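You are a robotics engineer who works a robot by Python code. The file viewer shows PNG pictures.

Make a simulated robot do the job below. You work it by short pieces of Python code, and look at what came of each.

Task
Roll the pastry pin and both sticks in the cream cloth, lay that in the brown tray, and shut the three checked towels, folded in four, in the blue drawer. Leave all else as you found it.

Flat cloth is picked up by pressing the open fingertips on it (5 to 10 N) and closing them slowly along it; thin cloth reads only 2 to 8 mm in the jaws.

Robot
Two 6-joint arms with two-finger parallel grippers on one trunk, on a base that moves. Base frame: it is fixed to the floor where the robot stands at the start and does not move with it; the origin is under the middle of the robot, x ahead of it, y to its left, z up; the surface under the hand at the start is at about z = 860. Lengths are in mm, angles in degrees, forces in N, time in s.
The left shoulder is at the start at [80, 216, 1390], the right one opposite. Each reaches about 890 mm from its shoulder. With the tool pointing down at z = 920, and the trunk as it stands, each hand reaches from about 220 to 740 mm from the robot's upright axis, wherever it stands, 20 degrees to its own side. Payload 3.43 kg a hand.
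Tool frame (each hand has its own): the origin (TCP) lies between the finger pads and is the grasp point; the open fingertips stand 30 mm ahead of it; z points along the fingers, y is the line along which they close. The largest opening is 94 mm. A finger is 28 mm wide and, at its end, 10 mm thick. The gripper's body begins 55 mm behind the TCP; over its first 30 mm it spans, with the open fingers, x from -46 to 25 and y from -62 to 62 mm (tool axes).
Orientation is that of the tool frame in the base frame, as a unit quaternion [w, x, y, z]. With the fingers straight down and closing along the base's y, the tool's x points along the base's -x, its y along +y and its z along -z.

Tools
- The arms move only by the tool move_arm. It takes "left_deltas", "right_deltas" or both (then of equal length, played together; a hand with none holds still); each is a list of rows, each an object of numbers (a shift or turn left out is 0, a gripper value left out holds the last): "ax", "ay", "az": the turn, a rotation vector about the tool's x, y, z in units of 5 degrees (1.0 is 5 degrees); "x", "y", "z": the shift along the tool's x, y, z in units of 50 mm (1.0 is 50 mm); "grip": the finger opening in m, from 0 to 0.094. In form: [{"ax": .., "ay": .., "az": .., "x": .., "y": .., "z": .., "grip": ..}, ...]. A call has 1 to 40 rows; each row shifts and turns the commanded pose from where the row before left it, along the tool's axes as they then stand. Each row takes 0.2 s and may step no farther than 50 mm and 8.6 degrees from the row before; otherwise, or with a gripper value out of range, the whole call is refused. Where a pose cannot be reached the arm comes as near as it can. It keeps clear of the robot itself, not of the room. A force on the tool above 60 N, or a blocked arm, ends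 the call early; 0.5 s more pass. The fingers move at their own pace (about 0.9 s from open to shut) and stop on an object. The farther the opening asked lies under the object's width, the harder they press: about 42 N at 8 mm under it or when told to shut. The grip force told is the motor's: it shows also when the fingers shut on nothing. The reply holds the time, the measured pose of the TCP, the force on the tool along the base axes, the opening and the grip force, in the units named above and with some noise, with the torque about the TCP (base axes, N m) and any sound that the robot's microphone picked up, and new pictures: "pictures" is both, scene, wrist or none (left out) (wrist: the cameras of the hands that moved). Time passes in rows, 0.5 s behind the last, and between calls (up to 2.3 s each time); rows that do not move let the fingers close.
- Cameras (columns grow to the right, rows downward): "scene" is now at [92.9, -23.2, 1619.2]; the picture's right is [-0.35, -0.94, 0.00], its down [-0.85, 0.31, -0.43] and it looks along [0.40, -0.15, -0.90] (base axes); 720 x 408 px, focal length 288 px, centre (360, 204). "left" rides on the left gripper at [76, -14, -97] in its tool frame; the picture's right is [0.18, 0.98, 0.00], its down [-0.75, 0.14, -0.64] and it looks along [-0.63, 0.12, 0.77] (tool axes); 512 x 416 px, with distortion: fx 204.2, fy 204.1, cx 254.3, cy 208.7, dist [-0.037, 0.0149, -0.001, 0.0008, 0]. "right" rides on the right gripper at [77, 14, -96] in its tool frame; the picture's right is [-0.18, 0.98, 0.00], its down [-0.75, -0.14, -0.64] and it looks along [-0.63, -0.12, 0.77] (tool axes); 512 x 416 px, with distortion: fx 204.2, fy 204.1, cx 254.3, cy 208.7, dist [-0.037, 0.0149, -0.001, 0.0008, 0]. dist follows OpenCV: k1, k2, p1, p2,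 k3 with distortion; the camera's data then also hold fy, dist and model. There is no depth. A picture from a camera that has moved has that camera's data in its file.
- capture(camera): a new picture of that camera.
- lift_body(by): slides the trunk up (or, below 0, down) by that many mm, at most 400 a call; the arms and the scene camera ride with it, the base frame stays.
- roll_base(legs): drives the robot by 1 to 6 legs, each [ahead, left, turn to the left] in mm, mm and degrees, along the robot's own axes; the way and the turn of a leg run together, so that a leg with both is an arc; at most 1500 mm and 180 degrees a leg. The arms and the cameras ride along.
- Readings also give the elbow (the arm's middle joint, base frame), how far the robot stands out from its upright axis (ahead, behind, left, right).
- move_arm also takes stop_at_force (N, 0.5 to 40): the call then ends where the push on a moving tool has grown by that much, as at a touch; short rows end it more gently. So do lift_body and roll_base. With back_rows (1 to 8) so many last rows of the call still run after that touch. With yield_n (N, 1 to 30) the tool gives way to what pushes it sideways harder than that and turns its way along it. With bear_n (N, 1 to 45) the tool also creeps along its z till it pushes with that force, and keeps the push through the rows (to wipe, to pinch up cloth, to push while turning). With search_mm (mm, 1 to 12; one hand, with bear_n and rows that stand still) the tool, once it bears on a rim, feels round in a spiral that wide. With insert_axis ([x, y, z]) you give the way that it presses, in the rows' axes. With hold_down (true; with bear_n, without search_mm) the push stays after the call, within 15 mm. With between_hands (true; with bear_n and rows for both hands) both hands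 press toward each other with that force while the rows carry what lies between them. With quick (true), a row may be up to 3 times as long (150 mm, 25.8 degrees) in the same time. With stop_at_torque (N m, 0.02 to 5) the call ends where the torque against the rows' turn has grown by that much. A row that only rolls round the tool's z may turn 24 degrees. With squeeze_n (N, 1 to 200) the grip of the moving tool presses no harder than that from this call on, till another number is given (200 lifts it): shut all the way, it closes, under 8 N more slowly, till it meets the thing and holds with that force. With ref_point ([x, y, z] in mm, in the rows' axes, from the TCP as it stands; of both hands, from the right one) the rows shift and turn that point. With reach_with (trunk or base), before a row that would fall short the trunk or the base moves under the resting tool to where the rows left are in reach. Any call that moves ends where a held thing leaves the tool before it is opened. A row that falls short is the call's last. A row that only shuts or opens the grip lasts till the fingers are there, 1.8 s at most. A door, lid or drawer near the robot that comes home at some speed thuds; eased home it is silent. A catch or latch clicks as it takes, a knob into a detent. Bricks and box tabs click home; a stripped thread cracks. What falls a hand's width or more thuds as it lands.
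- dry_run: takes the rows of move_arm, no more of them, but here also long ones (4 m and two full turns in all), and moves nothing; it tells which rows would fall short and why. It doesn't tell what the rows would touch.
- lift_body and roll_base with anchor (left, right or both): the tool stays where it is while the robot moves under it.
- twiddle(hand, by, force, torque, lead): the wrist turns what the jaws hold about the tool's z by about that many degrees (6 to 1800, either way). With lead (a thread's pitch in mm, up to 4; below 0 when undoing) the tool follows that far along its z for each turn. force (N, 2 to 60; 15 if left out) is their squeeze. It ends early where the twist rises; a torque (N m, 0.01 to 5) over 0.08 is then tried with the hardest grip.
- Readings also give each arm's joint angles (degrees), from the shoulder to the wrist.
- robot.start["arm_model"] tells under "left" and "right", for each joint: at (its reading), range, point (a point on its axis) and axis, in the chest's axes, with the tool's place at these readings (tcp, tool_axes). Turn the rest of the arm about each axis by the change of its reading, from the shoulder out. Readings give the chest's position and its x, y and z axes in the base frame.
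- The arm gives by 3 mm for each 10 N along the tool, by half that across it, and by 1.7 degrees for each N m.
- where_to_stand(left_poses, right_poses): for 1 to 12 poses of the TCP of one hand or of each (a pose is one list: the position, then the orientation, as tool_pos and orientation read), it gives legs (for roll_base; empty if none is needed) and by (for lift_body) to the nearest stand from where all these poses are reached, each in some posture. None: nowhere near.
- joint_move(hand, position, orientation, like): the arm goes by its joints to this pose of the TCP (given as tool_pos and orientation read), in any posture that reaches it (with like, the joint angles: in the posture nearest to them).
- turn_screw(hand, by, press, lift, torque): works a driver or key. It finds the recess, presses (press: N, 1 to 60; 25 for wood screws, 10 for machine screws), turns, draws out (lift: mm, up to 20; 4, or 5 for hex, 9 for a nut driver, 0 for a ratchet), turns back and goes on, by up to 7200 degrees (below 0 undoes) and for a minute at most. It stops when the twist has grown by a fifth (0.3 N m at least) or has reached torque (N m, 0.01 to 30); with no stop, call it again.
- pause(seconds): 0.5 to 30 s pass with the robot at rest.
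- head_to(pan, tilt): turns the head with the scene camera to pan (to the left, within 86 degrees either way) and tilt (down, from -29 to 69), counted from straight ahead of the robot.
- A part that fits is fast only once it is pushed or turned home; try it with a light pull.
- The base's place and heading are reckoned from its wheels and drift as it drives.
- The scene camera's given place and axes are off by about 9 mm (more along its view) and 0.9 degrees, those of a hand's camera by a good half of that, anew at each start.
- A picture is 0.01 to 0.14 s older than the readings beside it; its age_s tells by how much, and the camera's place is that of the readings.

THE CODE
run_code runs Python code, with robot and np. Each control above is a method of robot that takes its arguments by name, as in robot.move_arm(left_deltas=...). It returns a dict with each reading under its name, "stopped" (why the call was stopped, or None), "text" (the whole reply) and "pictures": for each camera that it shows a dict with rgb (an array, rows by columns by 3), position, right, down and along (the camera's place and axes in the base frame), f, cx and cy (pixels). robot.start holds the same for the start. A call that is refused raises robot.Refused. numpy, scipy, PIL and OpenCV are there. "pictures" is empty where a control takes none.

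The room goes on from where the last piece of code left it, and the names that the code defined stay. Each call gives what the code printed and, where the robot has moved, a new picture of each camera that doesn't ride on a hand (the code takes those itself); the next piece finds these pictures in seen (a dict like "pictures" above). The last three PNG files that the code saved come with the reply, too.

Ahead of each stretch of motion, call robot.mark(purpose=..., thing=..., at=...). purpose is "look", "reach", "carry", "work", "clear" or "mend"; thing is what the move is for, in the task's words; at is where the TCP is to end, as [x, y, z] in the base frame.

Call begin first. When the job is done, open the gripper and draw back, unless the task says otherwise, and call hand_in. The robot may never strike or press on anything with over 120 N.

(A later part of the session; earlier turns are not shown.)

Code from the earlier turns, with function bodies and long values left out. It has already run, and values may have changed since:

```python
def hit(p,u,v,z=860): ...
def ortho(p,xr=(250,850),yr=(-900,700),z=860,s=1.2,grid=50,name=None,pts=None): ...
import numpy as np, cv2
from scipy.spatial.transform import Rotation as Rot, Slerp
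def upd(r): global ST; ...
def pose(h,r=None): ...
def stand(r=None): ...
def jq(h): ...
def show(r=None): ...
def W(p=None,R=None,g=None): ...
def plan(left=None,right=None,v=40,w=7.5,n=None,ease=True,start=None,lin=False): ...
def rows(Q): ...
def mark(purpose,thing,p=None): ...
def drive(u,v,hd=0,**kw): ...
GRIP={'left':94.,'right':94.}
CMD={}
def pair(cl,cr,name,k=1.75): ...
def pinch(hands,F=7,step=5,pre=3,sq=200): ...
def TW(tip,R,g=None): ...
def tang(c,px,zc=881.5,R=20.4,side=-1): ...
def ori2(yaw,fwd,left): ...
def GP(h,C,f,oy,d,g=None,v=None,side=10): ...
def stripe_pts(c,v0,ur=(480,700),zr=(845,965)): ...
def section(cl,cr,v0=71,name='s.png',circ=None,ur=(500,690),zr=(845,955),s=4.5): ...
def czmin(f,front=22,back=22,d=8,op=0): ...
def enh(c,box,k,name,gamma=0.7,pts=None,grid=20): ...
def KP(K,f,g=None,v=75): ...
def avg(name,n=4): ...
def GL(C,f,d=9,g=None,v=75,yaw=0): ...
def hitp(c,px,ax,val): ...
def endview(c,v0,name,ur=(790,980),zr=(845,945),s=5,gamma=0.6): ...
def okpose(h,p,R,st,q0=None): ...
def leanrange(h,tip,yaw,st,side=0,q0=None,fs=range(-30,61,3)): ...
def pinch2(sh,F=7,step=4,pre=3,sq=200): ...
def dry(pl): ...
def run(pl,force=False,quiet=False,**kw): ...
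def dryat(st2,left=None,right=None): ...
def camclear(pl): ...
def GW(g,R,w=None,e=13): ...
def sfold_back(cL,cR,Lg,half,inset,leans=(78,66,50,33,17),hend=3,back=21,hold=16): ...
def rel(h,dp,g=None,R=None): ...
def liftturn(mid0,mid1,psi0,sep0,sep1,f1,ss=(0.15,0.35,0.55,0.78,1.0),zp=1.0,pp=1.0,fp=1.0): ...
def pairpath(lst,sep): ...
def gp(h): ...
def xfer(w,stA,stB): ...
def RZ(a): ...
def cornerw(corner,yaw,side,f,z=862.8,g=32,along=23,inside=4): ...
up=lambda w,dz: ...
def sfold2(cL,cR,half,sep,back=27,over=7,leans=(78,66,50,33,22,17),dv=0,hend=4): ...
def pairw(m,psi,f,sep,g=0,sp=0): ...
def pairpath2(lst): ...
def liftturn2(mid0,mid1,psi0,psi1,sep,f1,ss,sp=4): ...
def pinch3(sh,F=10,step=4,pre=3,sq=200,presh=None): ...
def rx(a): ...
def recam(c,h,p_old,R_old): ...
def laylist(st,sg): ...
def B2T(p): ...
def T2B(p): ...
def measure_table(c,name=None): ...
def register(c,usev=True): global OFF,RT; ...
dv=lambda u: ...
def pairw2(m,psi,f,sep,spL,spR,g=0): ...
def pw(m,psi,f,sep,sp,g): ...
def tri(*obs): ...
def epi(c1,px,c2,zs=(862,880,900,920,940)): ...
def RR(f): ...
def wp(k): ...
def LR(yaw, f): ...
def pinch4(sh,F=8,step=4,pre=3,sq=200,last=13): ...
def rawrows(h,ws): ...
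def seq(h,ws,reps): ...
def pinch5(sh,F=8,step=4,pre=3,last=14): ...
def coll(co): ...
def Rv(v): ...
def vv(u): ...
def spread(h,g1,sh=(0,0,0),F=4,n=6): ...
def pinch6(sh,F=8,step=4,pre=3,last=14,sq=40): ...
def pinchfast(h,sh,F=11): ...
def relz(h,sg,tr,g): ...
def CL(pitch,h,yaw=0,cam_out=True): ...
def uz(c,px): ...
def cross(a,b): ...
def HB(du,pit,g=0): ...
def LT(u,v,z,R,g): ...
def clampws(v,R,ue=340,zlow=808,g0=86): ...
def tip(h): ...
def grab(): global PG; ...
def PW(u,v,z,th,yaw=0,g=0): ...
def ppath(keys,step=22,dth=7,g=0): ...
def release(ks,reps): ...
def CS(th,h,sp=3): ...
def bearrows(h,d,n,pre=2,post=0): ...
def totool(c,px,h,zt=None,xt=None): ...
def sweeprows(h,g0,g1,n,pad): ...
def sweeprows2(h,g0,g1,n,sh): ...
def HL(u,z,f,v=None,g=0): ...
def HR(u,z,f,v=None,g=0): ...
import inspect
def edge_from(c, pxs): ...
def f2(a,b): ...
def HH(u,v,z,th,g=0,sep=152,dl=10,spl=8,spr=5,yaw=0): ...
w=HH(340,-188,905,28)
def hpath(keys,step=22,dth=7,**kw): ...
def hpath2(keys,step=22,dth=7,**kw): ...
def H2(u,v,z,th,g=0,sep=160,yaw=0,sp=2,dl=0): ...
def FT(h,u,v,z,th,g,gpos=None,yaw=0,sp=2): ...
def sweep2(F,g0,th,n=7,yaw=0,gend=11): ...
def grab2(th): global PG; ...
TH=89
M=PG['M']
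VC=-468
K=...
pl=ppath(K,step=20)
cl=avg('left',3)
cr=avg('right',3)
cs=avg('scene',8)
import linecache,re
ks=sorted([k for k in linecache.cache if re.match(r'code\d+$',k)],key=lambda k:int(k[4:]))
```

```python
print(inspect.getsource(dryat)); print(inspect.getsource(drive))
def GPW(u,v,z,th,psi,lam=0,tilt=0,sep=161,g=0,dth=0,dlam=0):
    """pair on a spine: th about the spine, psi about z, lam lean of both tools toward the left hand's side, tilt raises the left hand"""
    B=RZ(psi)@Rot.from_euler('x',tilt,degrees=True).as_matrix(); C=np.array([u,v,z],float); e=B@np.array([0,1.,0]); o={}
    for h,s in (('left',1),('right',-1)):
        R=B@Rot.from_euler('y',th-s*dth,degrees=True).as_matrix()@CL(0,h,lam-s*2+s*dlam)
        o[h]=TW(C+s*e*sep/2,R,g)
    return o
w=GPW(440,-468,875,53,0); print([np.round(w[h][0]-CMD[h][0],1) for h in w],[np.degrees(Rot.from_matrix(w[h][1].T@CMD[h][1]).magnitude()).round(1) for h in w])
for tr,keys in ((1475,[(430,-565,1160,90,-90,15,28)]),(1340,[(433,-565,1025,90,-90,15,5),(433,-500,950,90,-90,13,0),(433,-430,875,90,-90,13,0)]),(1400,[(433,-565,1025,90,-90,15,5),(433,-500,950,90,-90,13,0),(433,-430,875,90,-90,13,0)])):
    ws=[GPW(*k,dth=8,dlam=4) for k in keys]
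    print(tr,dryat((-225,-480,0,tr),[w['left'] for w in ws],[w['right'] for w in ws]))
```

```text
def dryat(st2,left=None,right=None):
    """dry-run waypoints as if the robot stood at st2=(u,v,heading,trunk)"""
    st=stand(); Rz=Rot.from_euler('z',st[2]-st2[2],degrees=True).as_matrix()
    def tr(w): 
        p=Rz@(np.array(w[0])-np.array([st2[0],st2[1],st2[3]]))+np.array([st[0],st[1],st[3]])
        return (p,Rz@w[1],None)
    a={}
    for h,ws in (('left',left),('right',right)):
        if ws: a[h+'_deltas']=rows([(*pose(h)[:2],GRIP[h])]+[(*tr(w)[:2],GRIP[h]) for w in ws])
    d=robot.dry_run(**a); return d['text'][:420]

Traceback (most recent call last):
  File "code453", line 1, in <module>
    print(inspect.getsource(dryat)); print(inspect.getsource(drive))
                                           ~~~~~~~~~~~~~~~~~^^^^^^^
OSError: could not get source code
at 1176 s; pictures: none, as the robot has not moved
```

```python
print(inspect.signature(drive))
def GPW(u,v,z,th,psi,lam=0,tilt=0,dth=0,dlam=0,sep=161,g=0):
    """pair on a spine: th about the spine, psi about z, lam lean of both tools toward the left hand's side, tilt raises the left hand"""
    B=RZ(psi)@Rot.from_euler('x',tilt,degrees=True).as_matrix(); C=np.array([u,v,z],float); e=B@np.array([0,1.,0]); o={}
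    for h,s in (('left',1),('right',-1)):
        R=B@Rot.from_euler('y',th-s*dth,degrees=True).as_matrix()@CL(0,h,lam-s*2+s*dlam)
        o[h]=TW(C+s*e*sep/2,R,g)
    return o
w=GPW(440,-468,875,53,0); print([np.round(w[h][0]-CMD[h][0],1) for h in w],[np.degrees(Rot.from_matrix(w[h][1].T@CMD[h][1]).magnitude()).round(1) for h in w])
for tr,keys in ((1475,[(430,-565,1160,90,-90,15,28)]),(1340,[(433,-565,1025,90,-90,15,5),(433,-500,950,90,-90,13,0),(433,-430,875,90,-90,13,0)]),(1400,[(433,-565,1025,90,-90,15,5),(433,-500,950,90,-90,13,0),(433,-430,875,90,-90,13,0)])):
    for k in keys:
        w=GPW(*k,dth=8,dlam=4)
        print(tr,k,dryat((-225,-480,0,tr),[w['left']],[w['right']]))
```

```text
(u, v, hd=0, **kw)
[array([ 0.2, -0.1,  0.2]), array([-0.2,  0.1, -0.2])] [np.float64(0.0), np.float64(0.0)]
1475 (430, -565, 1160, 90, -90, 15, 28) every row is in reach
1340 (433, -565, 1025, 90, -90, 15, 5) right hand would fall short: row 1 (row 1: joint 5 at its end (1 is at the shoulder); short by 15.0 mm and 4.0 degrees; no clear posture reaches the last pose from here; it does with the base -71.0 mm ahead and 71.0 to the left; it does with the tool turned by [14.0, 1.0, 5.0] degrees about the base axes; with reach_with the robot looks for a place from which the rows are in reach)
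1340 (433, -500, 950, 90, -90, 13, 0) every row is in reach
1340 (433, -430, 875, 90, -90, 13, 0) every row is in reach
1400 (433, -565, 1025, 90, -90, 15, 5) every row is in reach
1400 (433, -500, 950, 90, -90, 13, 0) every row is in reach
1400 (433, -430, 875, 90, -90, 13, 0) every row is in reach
at 1176 s; pictures: scene
```

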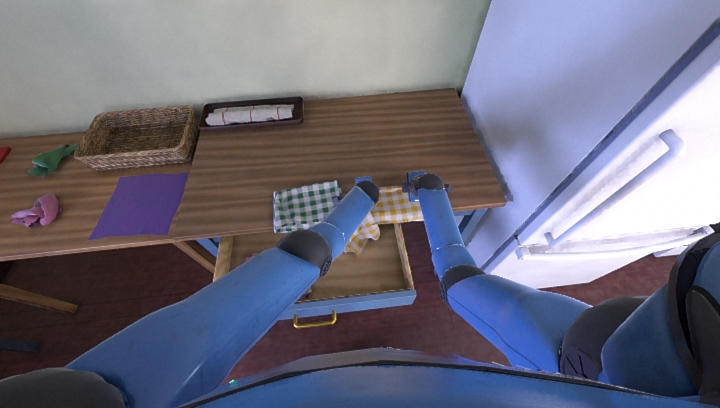

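```python
def gpath(keys,step=22,dth=7,g=0,**kw):
    from scipy.interpolate import PchipInterpolator
    K=np.array(keys,float); d=np.diff(K,axis=0)
    L=np.maximum(np.linalg.norm(d[:,:3],axis=1)/step,np.linalg.norm(d[:,3:7],axis=1)/dth); s=np.r_[0,np.cumsum(L)]
    n=int(np.ceil(s[-1]))+2; vel=np.minimum(1,np.minimum((np.arange(n)+1)/3.0,(n-np.arange(n))/3.0)); t=np.r_[0,np.cumsum(vel)]/vel.sum()
    P=PchipInterpolator(s,K)(t*s[-1])
    return {h:[(*pose(h)[:2],GRIP[h])]+[tuple(GPW(*p,g=g,**kw)[h]) for p in P[1:]] for h in ('left','right')}
mark('mend','yellow checked towel',[460,-398,1220])
K=[(440,-468,875,53,0,0,0,0,0),(412,-474,945,57,0,0,2,0,0),(368,-480,1035,62,-8,2,10,2,1),(355,-465,1122,70,-35,8,22,5,2),(388,-425,1163,83,-72,13,27,8,4),(413,-398,1168,90,-90,15,28,8,4)]
pl=gpath(K,step=24,dth=6.5); print(len(pl['left']))
r=run(pl)
cl=avg('left',3); cr=avg('right',3); cs=avg('scene',6); pair(cl,cr,'p.png'); _=enh(cs,(270,90,470,290),5,'a.png',0.8)
```

```text
25
 check left rows 24 err 0.2@2 min [ -39.   30.   23.  -30.  -94. -154.] max [-29.  42.  85. -13. -35. -40.] dq 10 elbow zmin 1180 lowest 869.0
 check right rows 24 err 0.1@24 min [ -16.    8.   62.   -2. -100.  -97.] max [ 10.  20. 124.  19. -45.  13.] dq 8 elbow zmin 1122 lowest 869.1
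left p [ 463.6 -394.1 1226.6] z [ 0.7  -0.13 -0.7 ] y [-0.07 -0.99  0.12] w 9.1 gf 31.8 F [ 1.1 -0.2 -3.7] q [ -29   42   81  -13  -79 -154]
right p [ 322.1 -403.5 1153.2] z [ 0.66  0.13 -0.74] y [-0.06  0.99  0.12] w 2.4 gf 13.0 F [ 1.  -0.6 -4.1] q [-16  10 120  -2 -89  13]
stand [-245.7 -312.4   -0.2 1475. ] t 1181.1 stopped None ["left joints allow a turn about the tool's z of: [10.0, -320.0]", "right joints allow a turn about the tool's z of: [100.0, -180.0]"]
at 1182 s; pictures: scene, p.png, a.png
```

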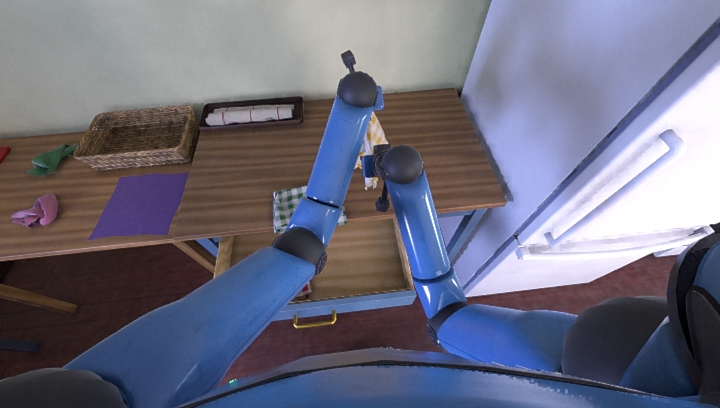

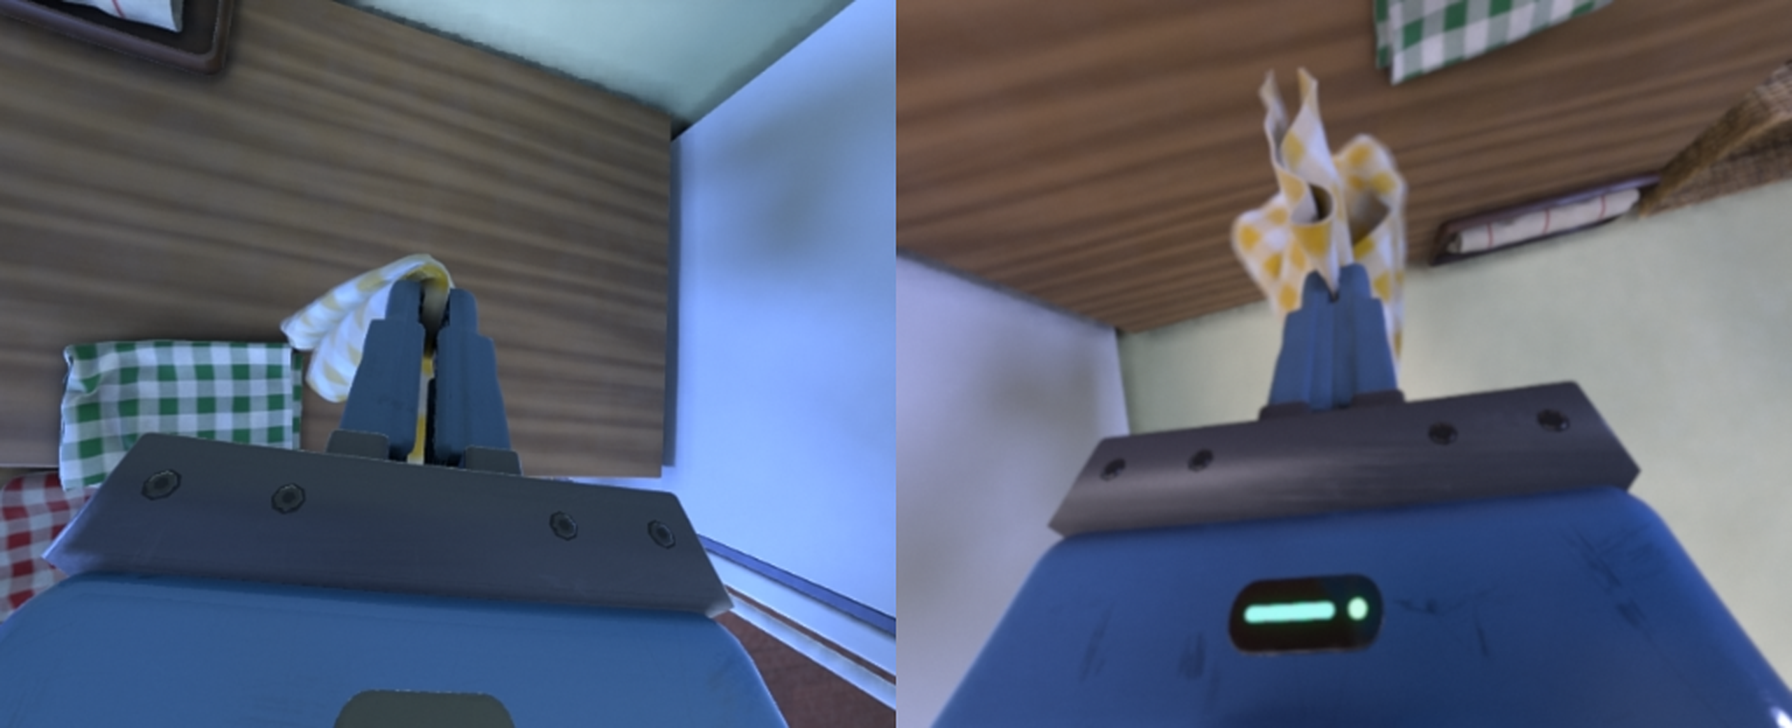

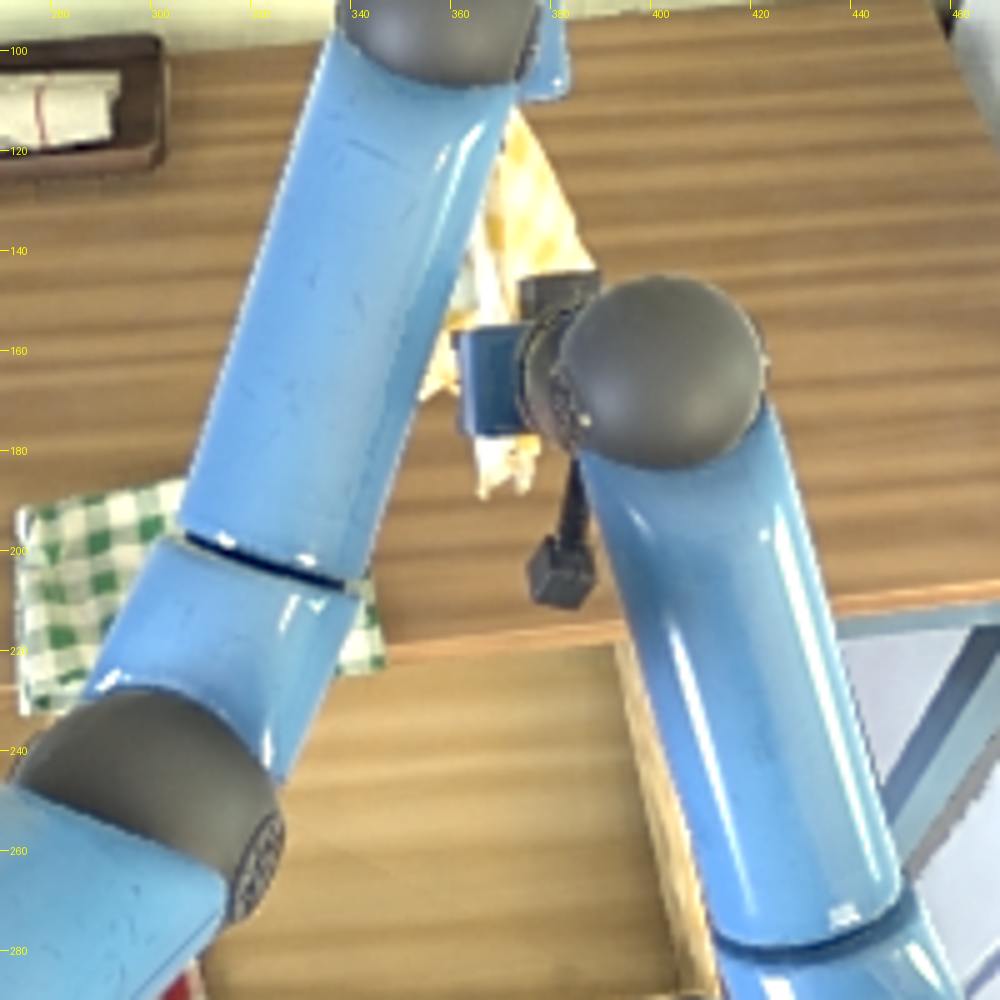

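```python
cr=avg('right',6)
_=enh(cr,(170,20,320,220),5,'b.png',0.9)
_=enh(cl,(140,120,290,260),5,'c.png',0.9)
print(tri((cr,(214.5,40)),(cs,(375.5,188.5))),tri((cr,(233,40)),(cs,(366.3,189.5))))
print(tip('left'),tip('right'))
```

```text
(array([ 329.5, -407.5, 1032.3]), [4.5, 4.5]) (array([ 362. , -388. ,  992.7]), [0.6, 0.6])
[ 484.61099779 -398.12851427 1205.57801462] [ 341.77596428 -399.45634423 1130.95176714]
at 1184 s; pictures: b.png, c.png
```

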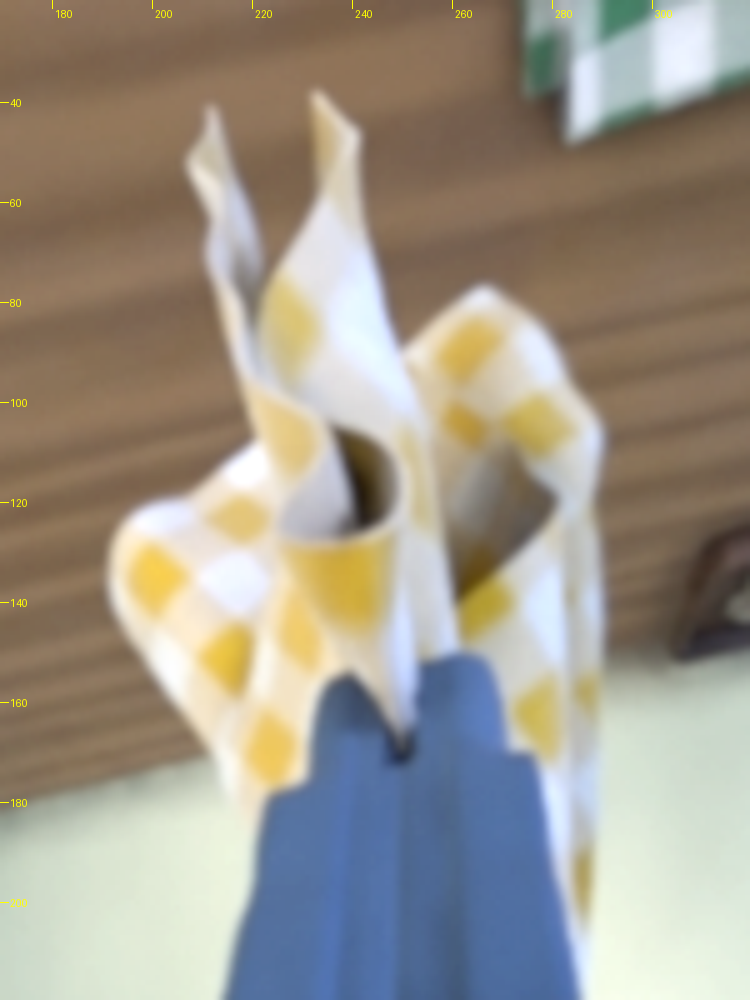

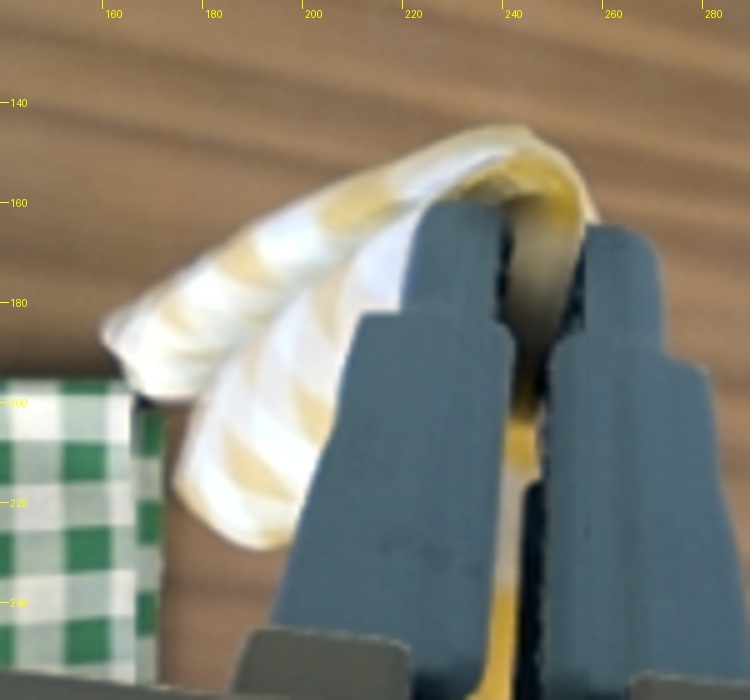

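```python
def sync():
    for h in ('left','right'): CMD[h]=tuple(pose(h)[:2])
mark('mend','yellow checked towel',[475,-566,1145])
drive(-228,-480,0); print(stand(),tip('left'),tip('right'))
upd(robot.lift_body(by=-75)); show(); sync()
cl=avg('left',3); cr=avg('right',3); cs=avg('scene',6); pair(cl,cr,'p.png'); _=enh(cs,(270,90,470,290),5,'a.png',0.8)
```

```text
left p [ 482.5 -565.7 1226.1] z [ 0.7  -0.13 -0.7 ] y [-0.06 -0.99  0.12] w 9.1 gf 32.1 F [ 1.8  1.7 -1.9] q [ -29   42   81  -13  -79 -154]
right p [ 340.7 -575.5 1152.4] z [ 0.66  0.14 -0.74] y [-0.07  0.99  0.13] w 2.4 gf 12.8 F [-0.4 -0.7 -4.6] q [-15  10 120  -2 -89  13]
stand [-226.8 -486.2   -0.  1474.9] t 1186.2 stopped None []
(np.float64(-226.80665970443422), np.float64(-486.15737459475946), np.float64(-0.029206719201491333), np.float64(1474.8999999999999)) [ 503.50144671 -569.6250744  1205.07239991] [ 360.35460007 -571.33204298 1130.14413825]
left p [ 482.9 -563.1 1152. ] z [ 0.7  -0.13 -0.7 ] y [-0.06 -0.99  0.12] w 9.1 gf 31.9 F [ 0.3 -1.  -1.7] q [ -29   42   81  -13  -79 -154]
right p [ 340.8 -572.9 1078.2] z [ 0.65  0.14 -0.74] y [-0.07  0.99  0.13] w 2.4 gf 13.2 F [ 0.7  0.2 -2.5] q [-15  10 120  -2 -89  13]
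stand [-226.7 -483.1   -0.  1400.1] t 1187.7 stopped None []
at 1188 s; pictures: scene, p.png, a.png
```

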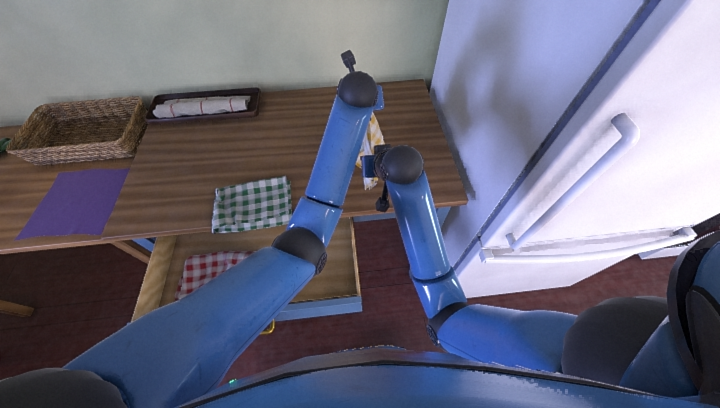

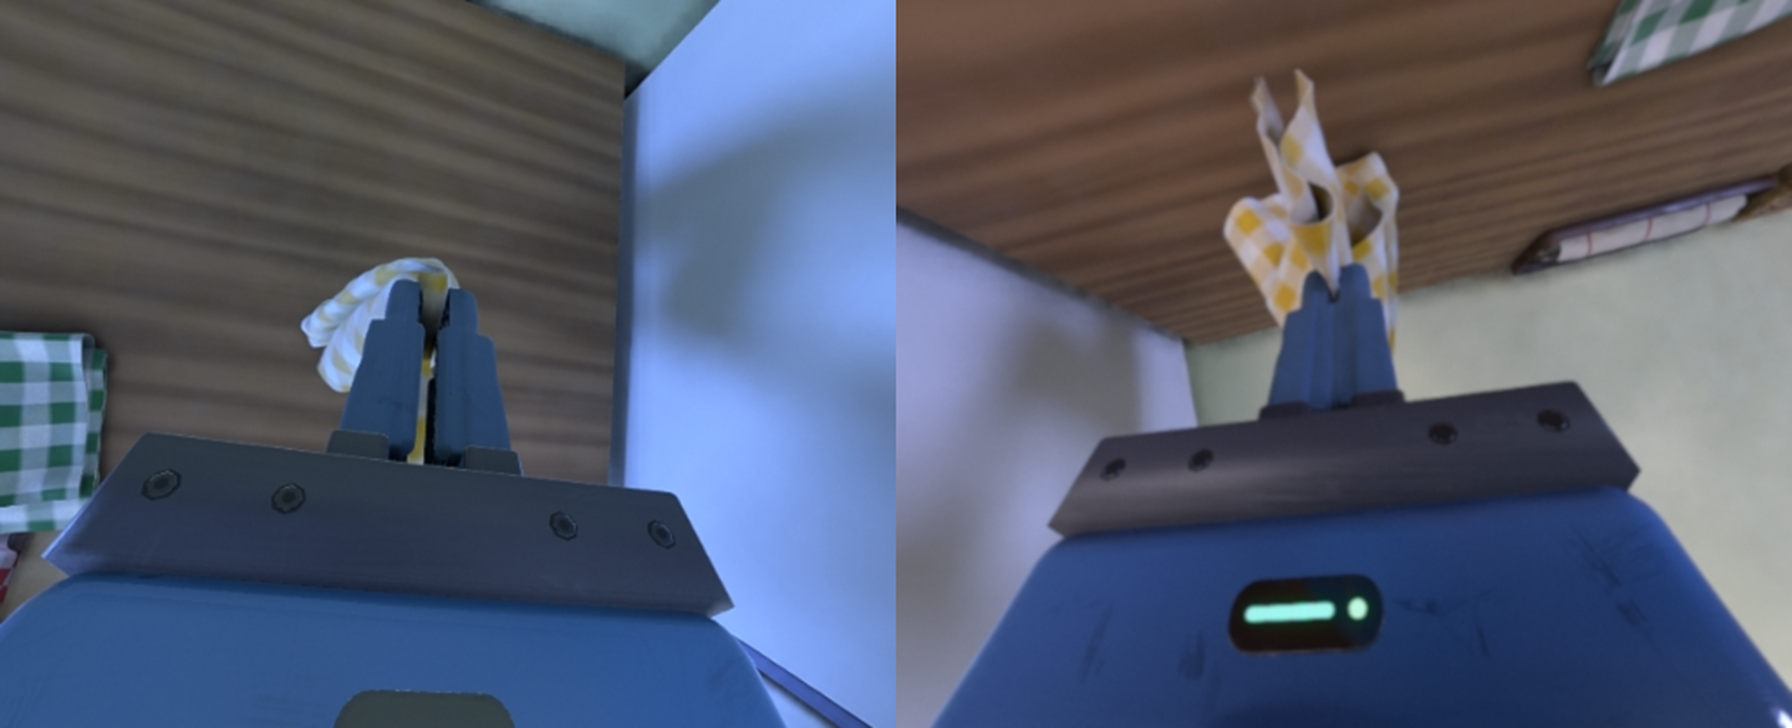

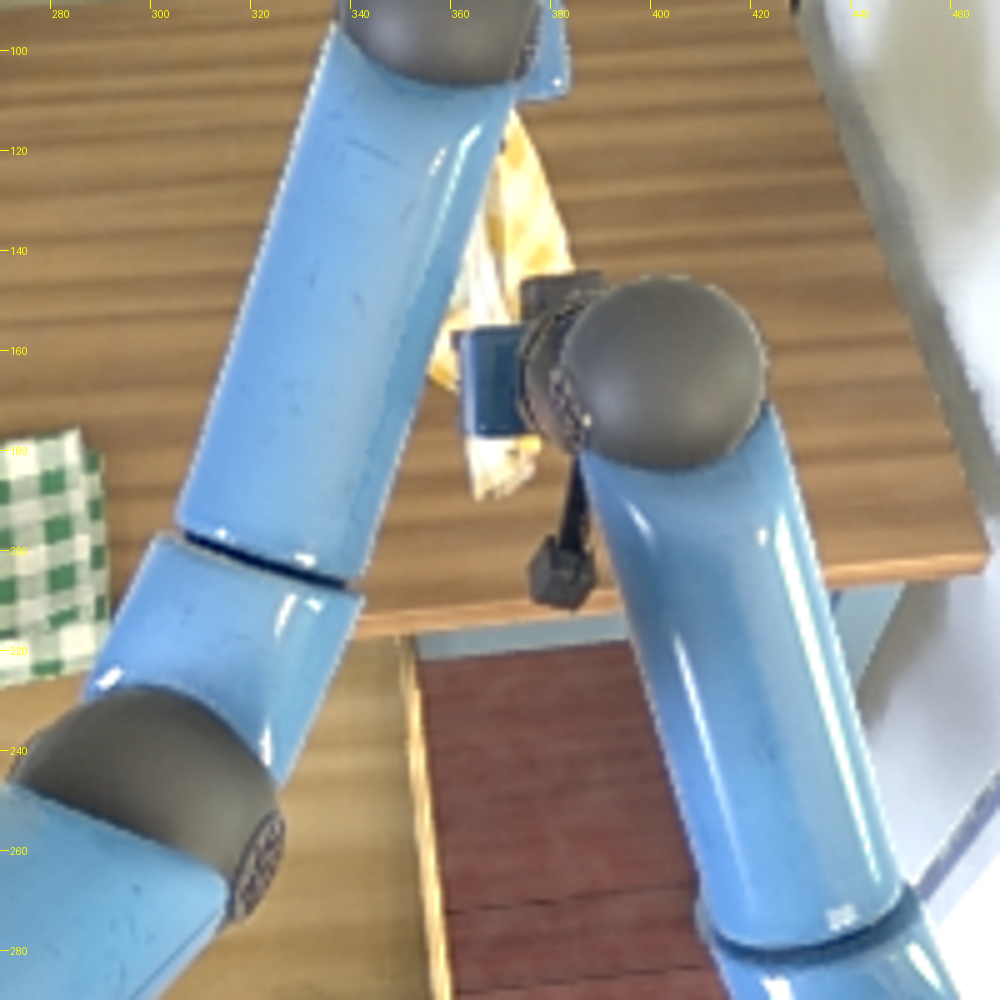

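```python
_=enh(cr,(170,20,320,220),5,'b.png',0.9)
_=enh(cl,(140,120,290,260),5,'c.png',0.9)
for a in ((173,187),(190,223),(183,208)):
    for b in ((274,88),(286,105),(187,133),(192,114)):
        p,e=tri((cl,a),(cr,b)); print(a,b,p,e)
print(tri((cr,(209,40)),(cs,(370,188.5))),tri((cr,(229,40)),(cs,(365.5,189.5))))
print(hit(cs,340,216.5,860).round(),hit(cs,440,205,860).round())
```

```text
(173, 187) (274, 88) [ 534.7 -490.3  857.6] [6.1, 6.1]
(173, 187) (286, 105) [ 527.3 -488.9  900.1] [1.3, 1.3]
(173, 187) (187, 133) [ 487.1 -570.   962.1] [76.4, 76.4]
(173, 187) (192, 114) [ 495.3 -563.1  927.9] [73.3, 73.3]
(190, 223) (274, 88) [ 467.8 -518.4  911.2] [5.9, 5.9]
(190, 223) (286, 105) [ 466.8 -515.1  942. ] [10.8, 10.8]
(190, 223) (187, 133) [ 452.9 -580.   965.1] [55.7, 55.7]
(190, 223) (192, 114) [ 455.9 -574.8  937.4] [51.1, 51.1]
(183, 208) (274, 88) [ 493.8 -507.6  890.1] [1.4, 1.4]
(183, 208) (286, 105) [ 490.5 -505.   925.4] [7.2, 7.2]
(183, 208) (187, 133) [ 468.2 -575.9  962. ] [64.2, 64.2]
(183, 208) (192, 114) [ 473.3 -570.   931.3] [60.1, 60.1]
(array([ 448. , -580.3,  826.6]), [2.1, 2.1]) (array([ 400.4, -557.8,  891.6]), [1.7, 1.7])
[ 329. -467.  860.] [ 330. -787.  860.]
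at 1188 s; pictures: b.png, c.png
```

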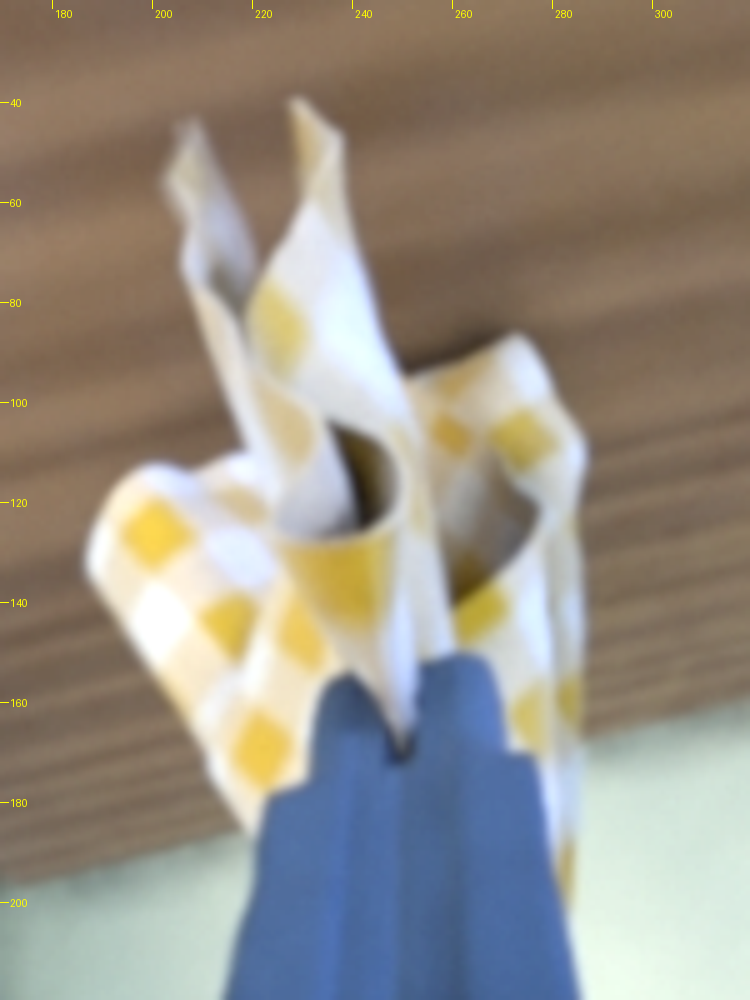

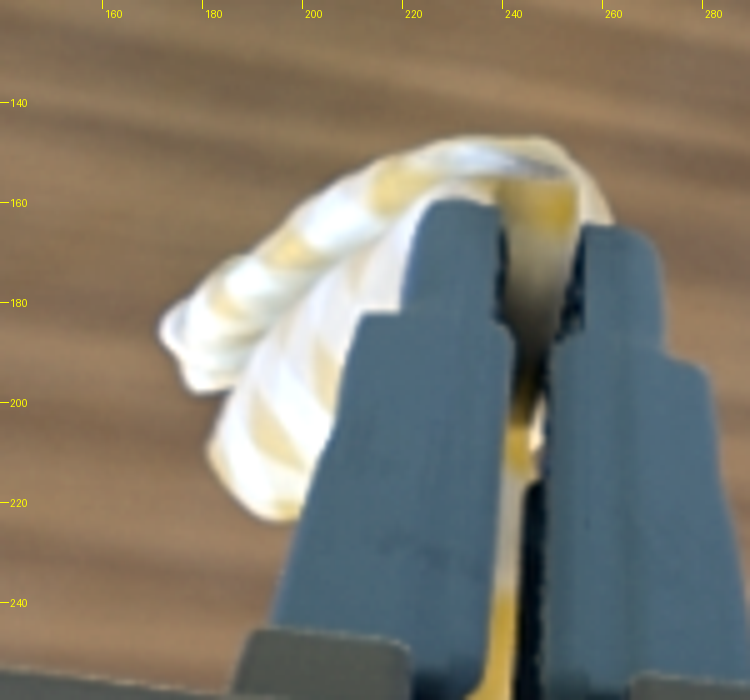

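```python
mark('mend','yellow checked towel',[420,-415,906])
K=[(432,-567,1093,90,-90,15,28,8,4),(427,-572,1048,90,-90,15,14,8,4),(424,-562,1008,90,-90,14,4,8,4),(423,-524,970,90,-90,13,1,8,4),(423,-473,922,88,-90,13,0,8,4),(423,-430,882,84,-90,13,0,8,4),(423,-412,876,82,-90,13,0,8,4)]
pl=gpath(K,step=16,dth=5,sep=157); print(len(pl['left']))
r=run(pl)
print(tip('left'),tip('right'))
cl=avg('left',3); cr=avg('right',3); cs=avg('scene',8); pair(cl,cr,'p.png')
_=ortho(cs,(260,640),(-680,-300),z=864,s=2.5,grid=20,name='a.png')
_=ortho(cr,(260,460),(-640,-360),z=864,s=3.5,grid=20,name='b.png')
```

```text
22
Traceback (most recent call last):
  File "code459", line 4, in <module>
    r=run(pl)
  File "code95", line 6, in run
    raise RuntimeError('dry: '+d['text'][:700])
RuntimeError: dry: left hand would fall short: row 21 (row 21: joint 6 at its end (1 is at the shoulder); short by 5.0 mm and 1.0 degrees; the last pose is in reach with the trunk moved by -100.0 mm; with reach_with the robot looks for a place from which the rows are in reach)
right hand would fall short: row 21 (row 21: the arm would meet the other arm; short by 3.0 mm and 0.0 degrees; another posture of the arm reaches the last pose; with reach_with the robot looks for a place from which the rows are in reach)
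at 1188 s; pictures: scene
```

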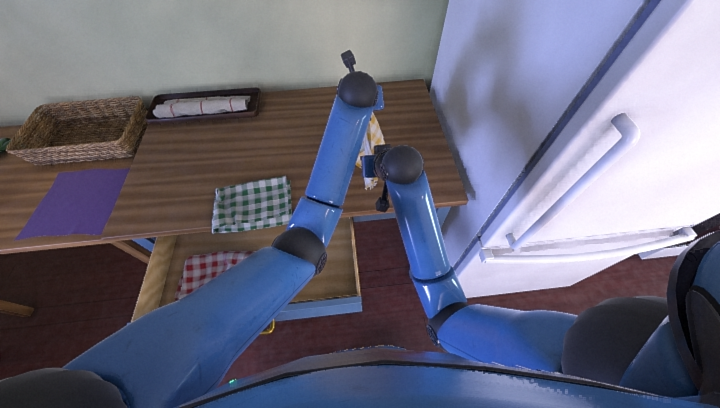

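```python
K=[(432,-567,1093,90,-90,15,28,8,4),(427,-572,1048,90,-90,15,14,8,4),(424,-564,1008,90,-90,14,4,8,4),(423,-528,970,90,-90,13,1,8,4),(423,-478,922,90,-90,13,0,8,4),(423,-436,882,90,-90,14,0,8,4),(423,-420,876,90,-90,14,0,8,4)]
pl=gpath(K,step=16,dth=5,sep=158); print(len(pl['left']))
r=run(pl)
print(tip('left'),tip('right'))
cl=avg('left',3); cr=avg('right',3); cs=avg('scene',8); pair(cl,cr,'p.png')
_=ortho(cs,(260,640),(-680,-300),z=864,s=2.5,grid=20,name='a.png')
_=ortho(cr,(260,460),(-640,-360),z=864,s=3.5,grid=20,name='b.png')
```

```text
21
 check left rows 20 err 0.1@1 min [ -29.   42.   37.  -13.  -81. -168.] max [ -12.   53.   81.    5.  -66. -153.] dq 7 elbow zmin 1154 lowest 871.1
 check right rows 20 err 0.2@19 min [ -29.   10.   74.   -2. -108.   13.] max [-13.  25. 120.   4. -85.  30.] dq 4 elbow zmin 1051 lowest 871.9
left p [ 493.5 -415.5  904.5] z [ 0.27 -0.14 -0.95] y [-0.   -0.99  0.14] w 9.1 gf 31.8 F [ 1.2 -3.2 -0.4] q [ -12   46   37    5  -66 -169]
right p [ 338.2 -424.9  904. ] z [ 0.21  0.13 -0.97] y [0.   0.99 0.14] w 2.4 gf 12.7 F [ 0.3  0.5 -2.2] q [-29  25  74   1 -85  30]
stand [-227.1 -483.1   -0.  1400.1] t 1194.6 stopped None ["left joints allow a turn about the tool's z of: [0.0, -340.0]", "right joints allow a turn about the tool's z of: [140.0, -200.0]"]
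[ 501.59256215 -419.62478861  875.89010852] [ 344.4039392  -420.87707718  874.91656317]
at 1195 s; pictures: scene, p.png, a.png, b.png
```

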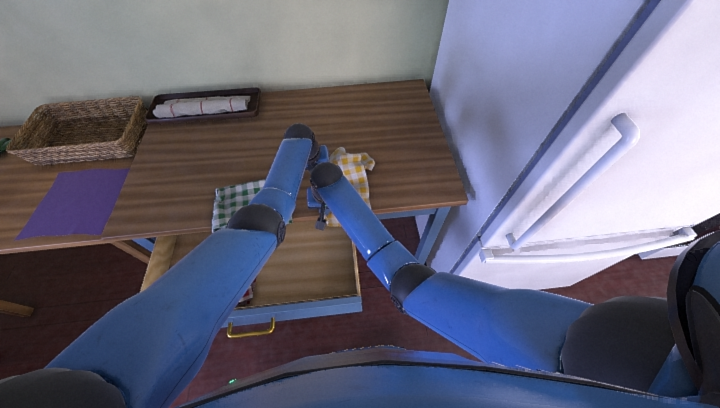

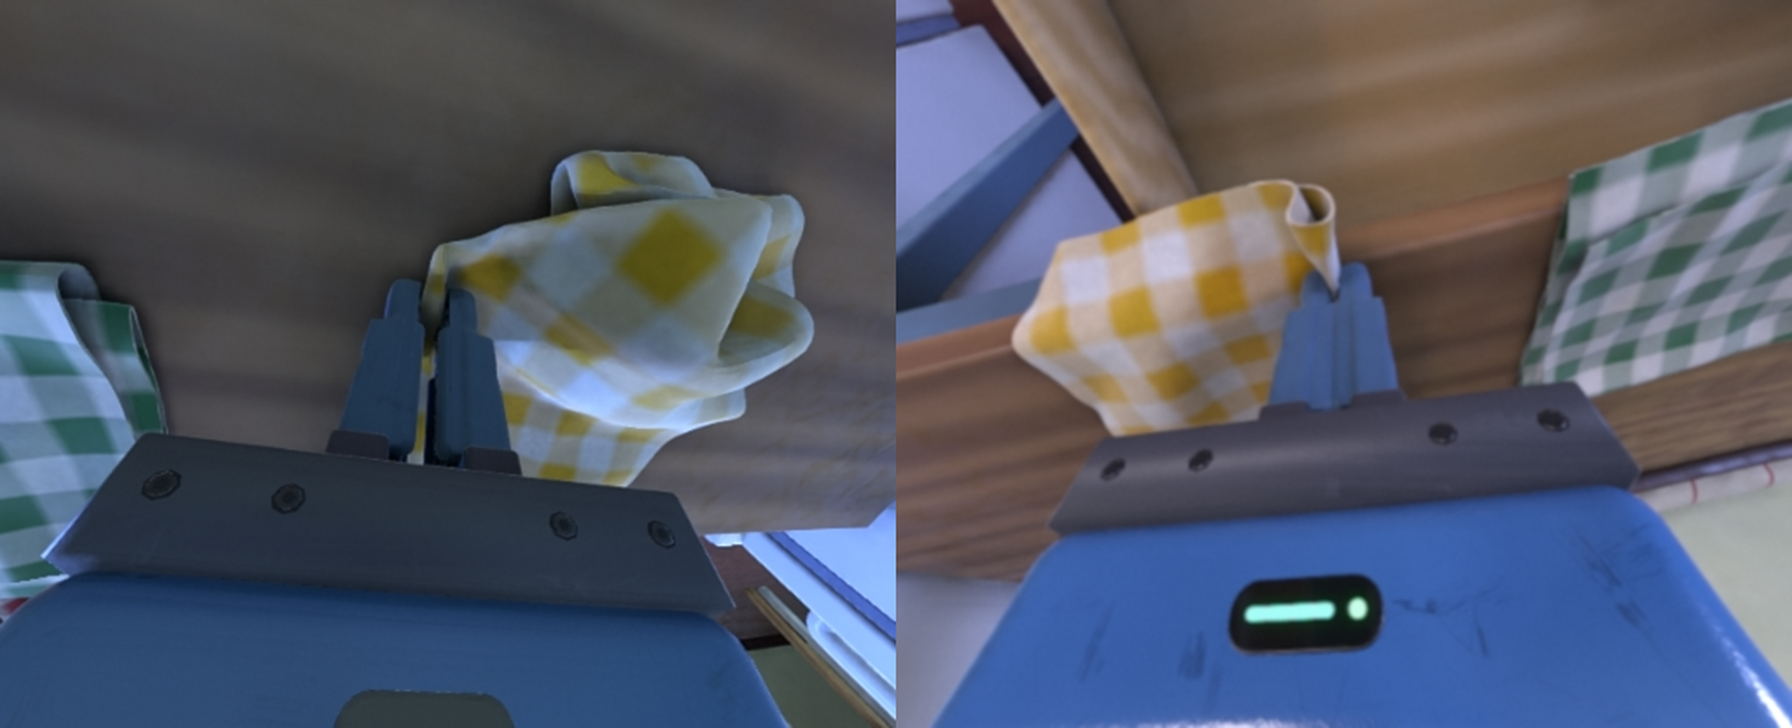

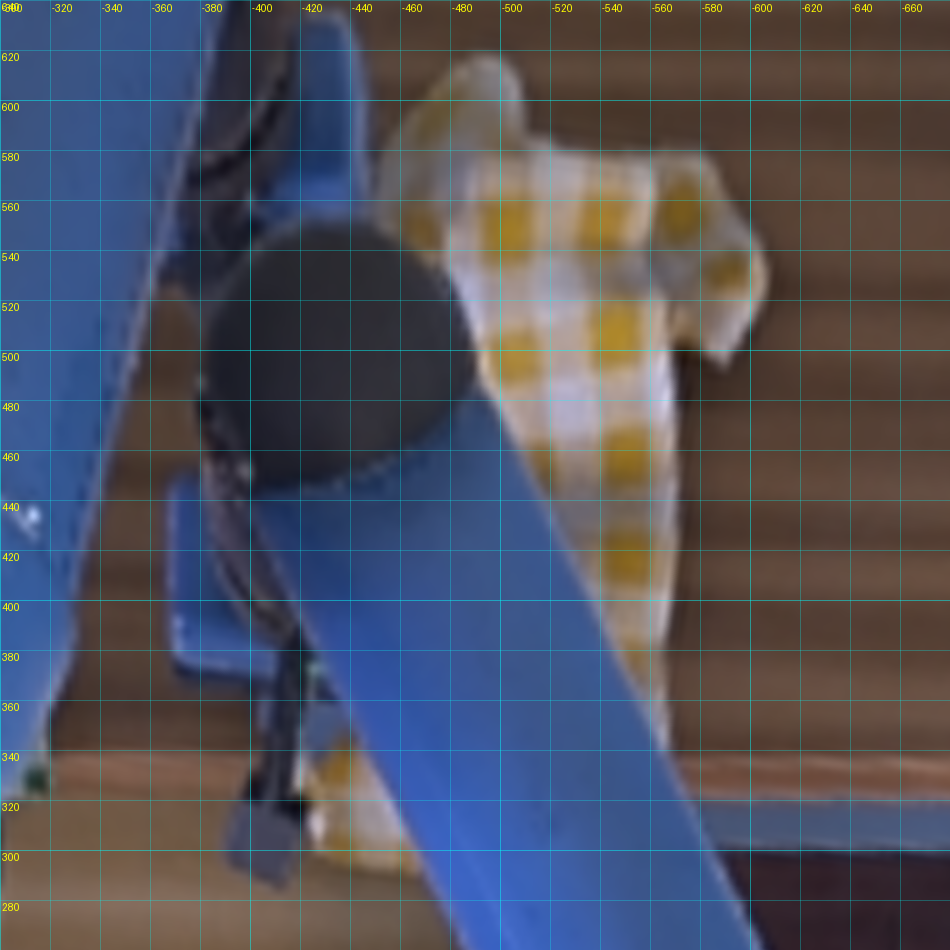

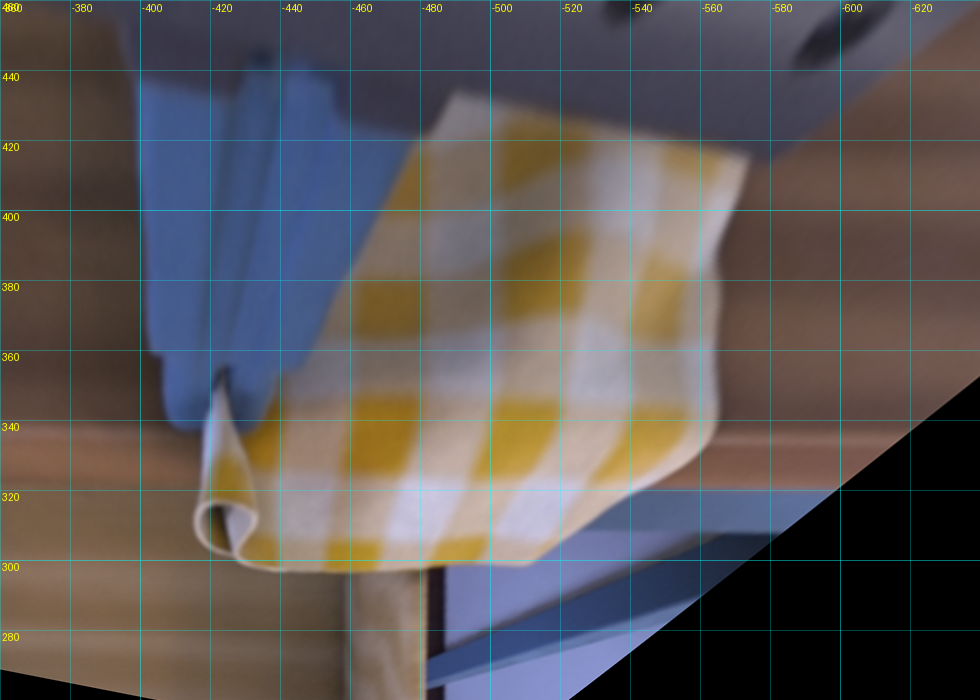

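```python
pl={h:seq(h,[W(CMD[h][0]+np.array([11,0,0.]),CMD[h][1],0)],[2]) for h in ('left','right')}
d=robot.dry_run(**{h+'_deltas':rows(Q) for h,Q in pl.items()}); print(d['text'][:400])
R=CL(14,'left',-9); print(np.round(R,2))
for vc in (-492,):
    wl=W(np.array([250,vc+58+6,874.]),CL(14,'left',-9),80); wr=W(np.array([250,vc-58-6,874.]),CL(14,'right',9),80)
    for tr in (1400,1340): print(tr,dryat((-227,-483,0,tr),[wl],[wr]))
```

```text
every row is in reach
[[ 0.16  0.24  0.96]
 [ 0.99 -0.04 -0.15]
 [ 0.    0.97 -0.24]]
1400 every row is in reach
1340 every row is in reach
at 1195 s; pictures: scene
```

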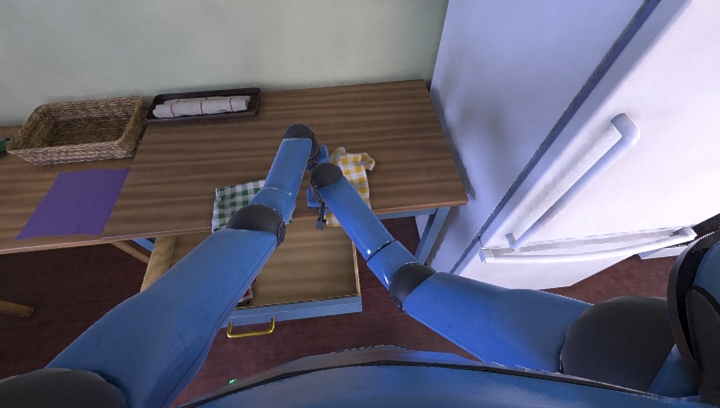

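```python
mark('clear','yellow checked towel',[430,-410,960])
pl={}
for h in ('left','right'):
    p,R=CMD[h]; p=p+np.array([11,0,0.])
    pl[h]=seq(h,[W(p,R,0),W(p+[0,2,-2],R,0),W(p+[0,5,-2],R,14),W(p+[0,12,-1],R,30),W(p+[0,13,2],R,34),W(p+[-3,10,42],R,36)],[2,1,1,2,1,2])
r=run(pl,quiet=True)
mark('reach','yellow checked towel',[250,-486,874])
vc=-486
w1=GPW(405,-430,965,82,-68,10,2,6,2,sep=158,g=45); w2=GPW(345,-465,975,62,-28,3,0,2,-3,sep=152,g=60); w3=GPW(292,-482,925,36,-5,0,0,0,-6,sep=140,g=74)
wl=W(np.array([250,vc+58+12,874.]),CL(14,'left',-9),80); wr=W(np.array([250,vc-58-12,874.]),CL(14,'right',9),80)
pl=plan(left=[w1['left'],w2['left'],w3['left'],wl],right=[w1['right'],w2['right'],w3['right'],wr],v=30,w=7.5)
r=run(pl)
cl=avg('left',4); cr=avg('right',4); cs=avg('scene',8); pair(cl,cr,'p.png')
_=ortho(cs,(260,640),(-680,-300),z=864,s=2.5,grid=20,name='a.png')
```

```text
check left rows 19 err 0.2@16 min [ -30.  -17.   47.  -90.  -91. -169.] max [ -9.  45. 115.  11. -20.   6.] dq 35 elbow zmin 1036 lowest 818.2
 check right rows 19 err 0.1@16 min [ -30.  -17.   78.  -91. -106.  -55.] max [-28.  28. 116.   1. -19.  31.] dq 25 elbow zmin 1036 lowest 818.2
left p [ 249.5 -416.9  875.1] z [ 0.96 -0.15 -0.24] y [ 0.24 -0.03  0.97] w 80.6 gf 0.0 F [1.2 1.5 0. ] q [-30 -16  91 -89 -21   5]
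right p [ 249.3 -555.4  875.4] z [ 0.96  0.14 -0.24] y [-0.24 -0.04 -0.97] w 80.4 gf 0.1 F [-2.2 -0.4 -5.6] q [-30 -16  92 -90 -20   5]
stand [-227.5 -483.    -0.  1400.1] t 1201.9 stopped None ["left joints allow a turn about the tool's z of: [170.0, -170.0]", "right joints allow a turn about the tool's z of: [170.0, -180.0]"]
at 1202 s; pictures: scene, p.png, a.png
```

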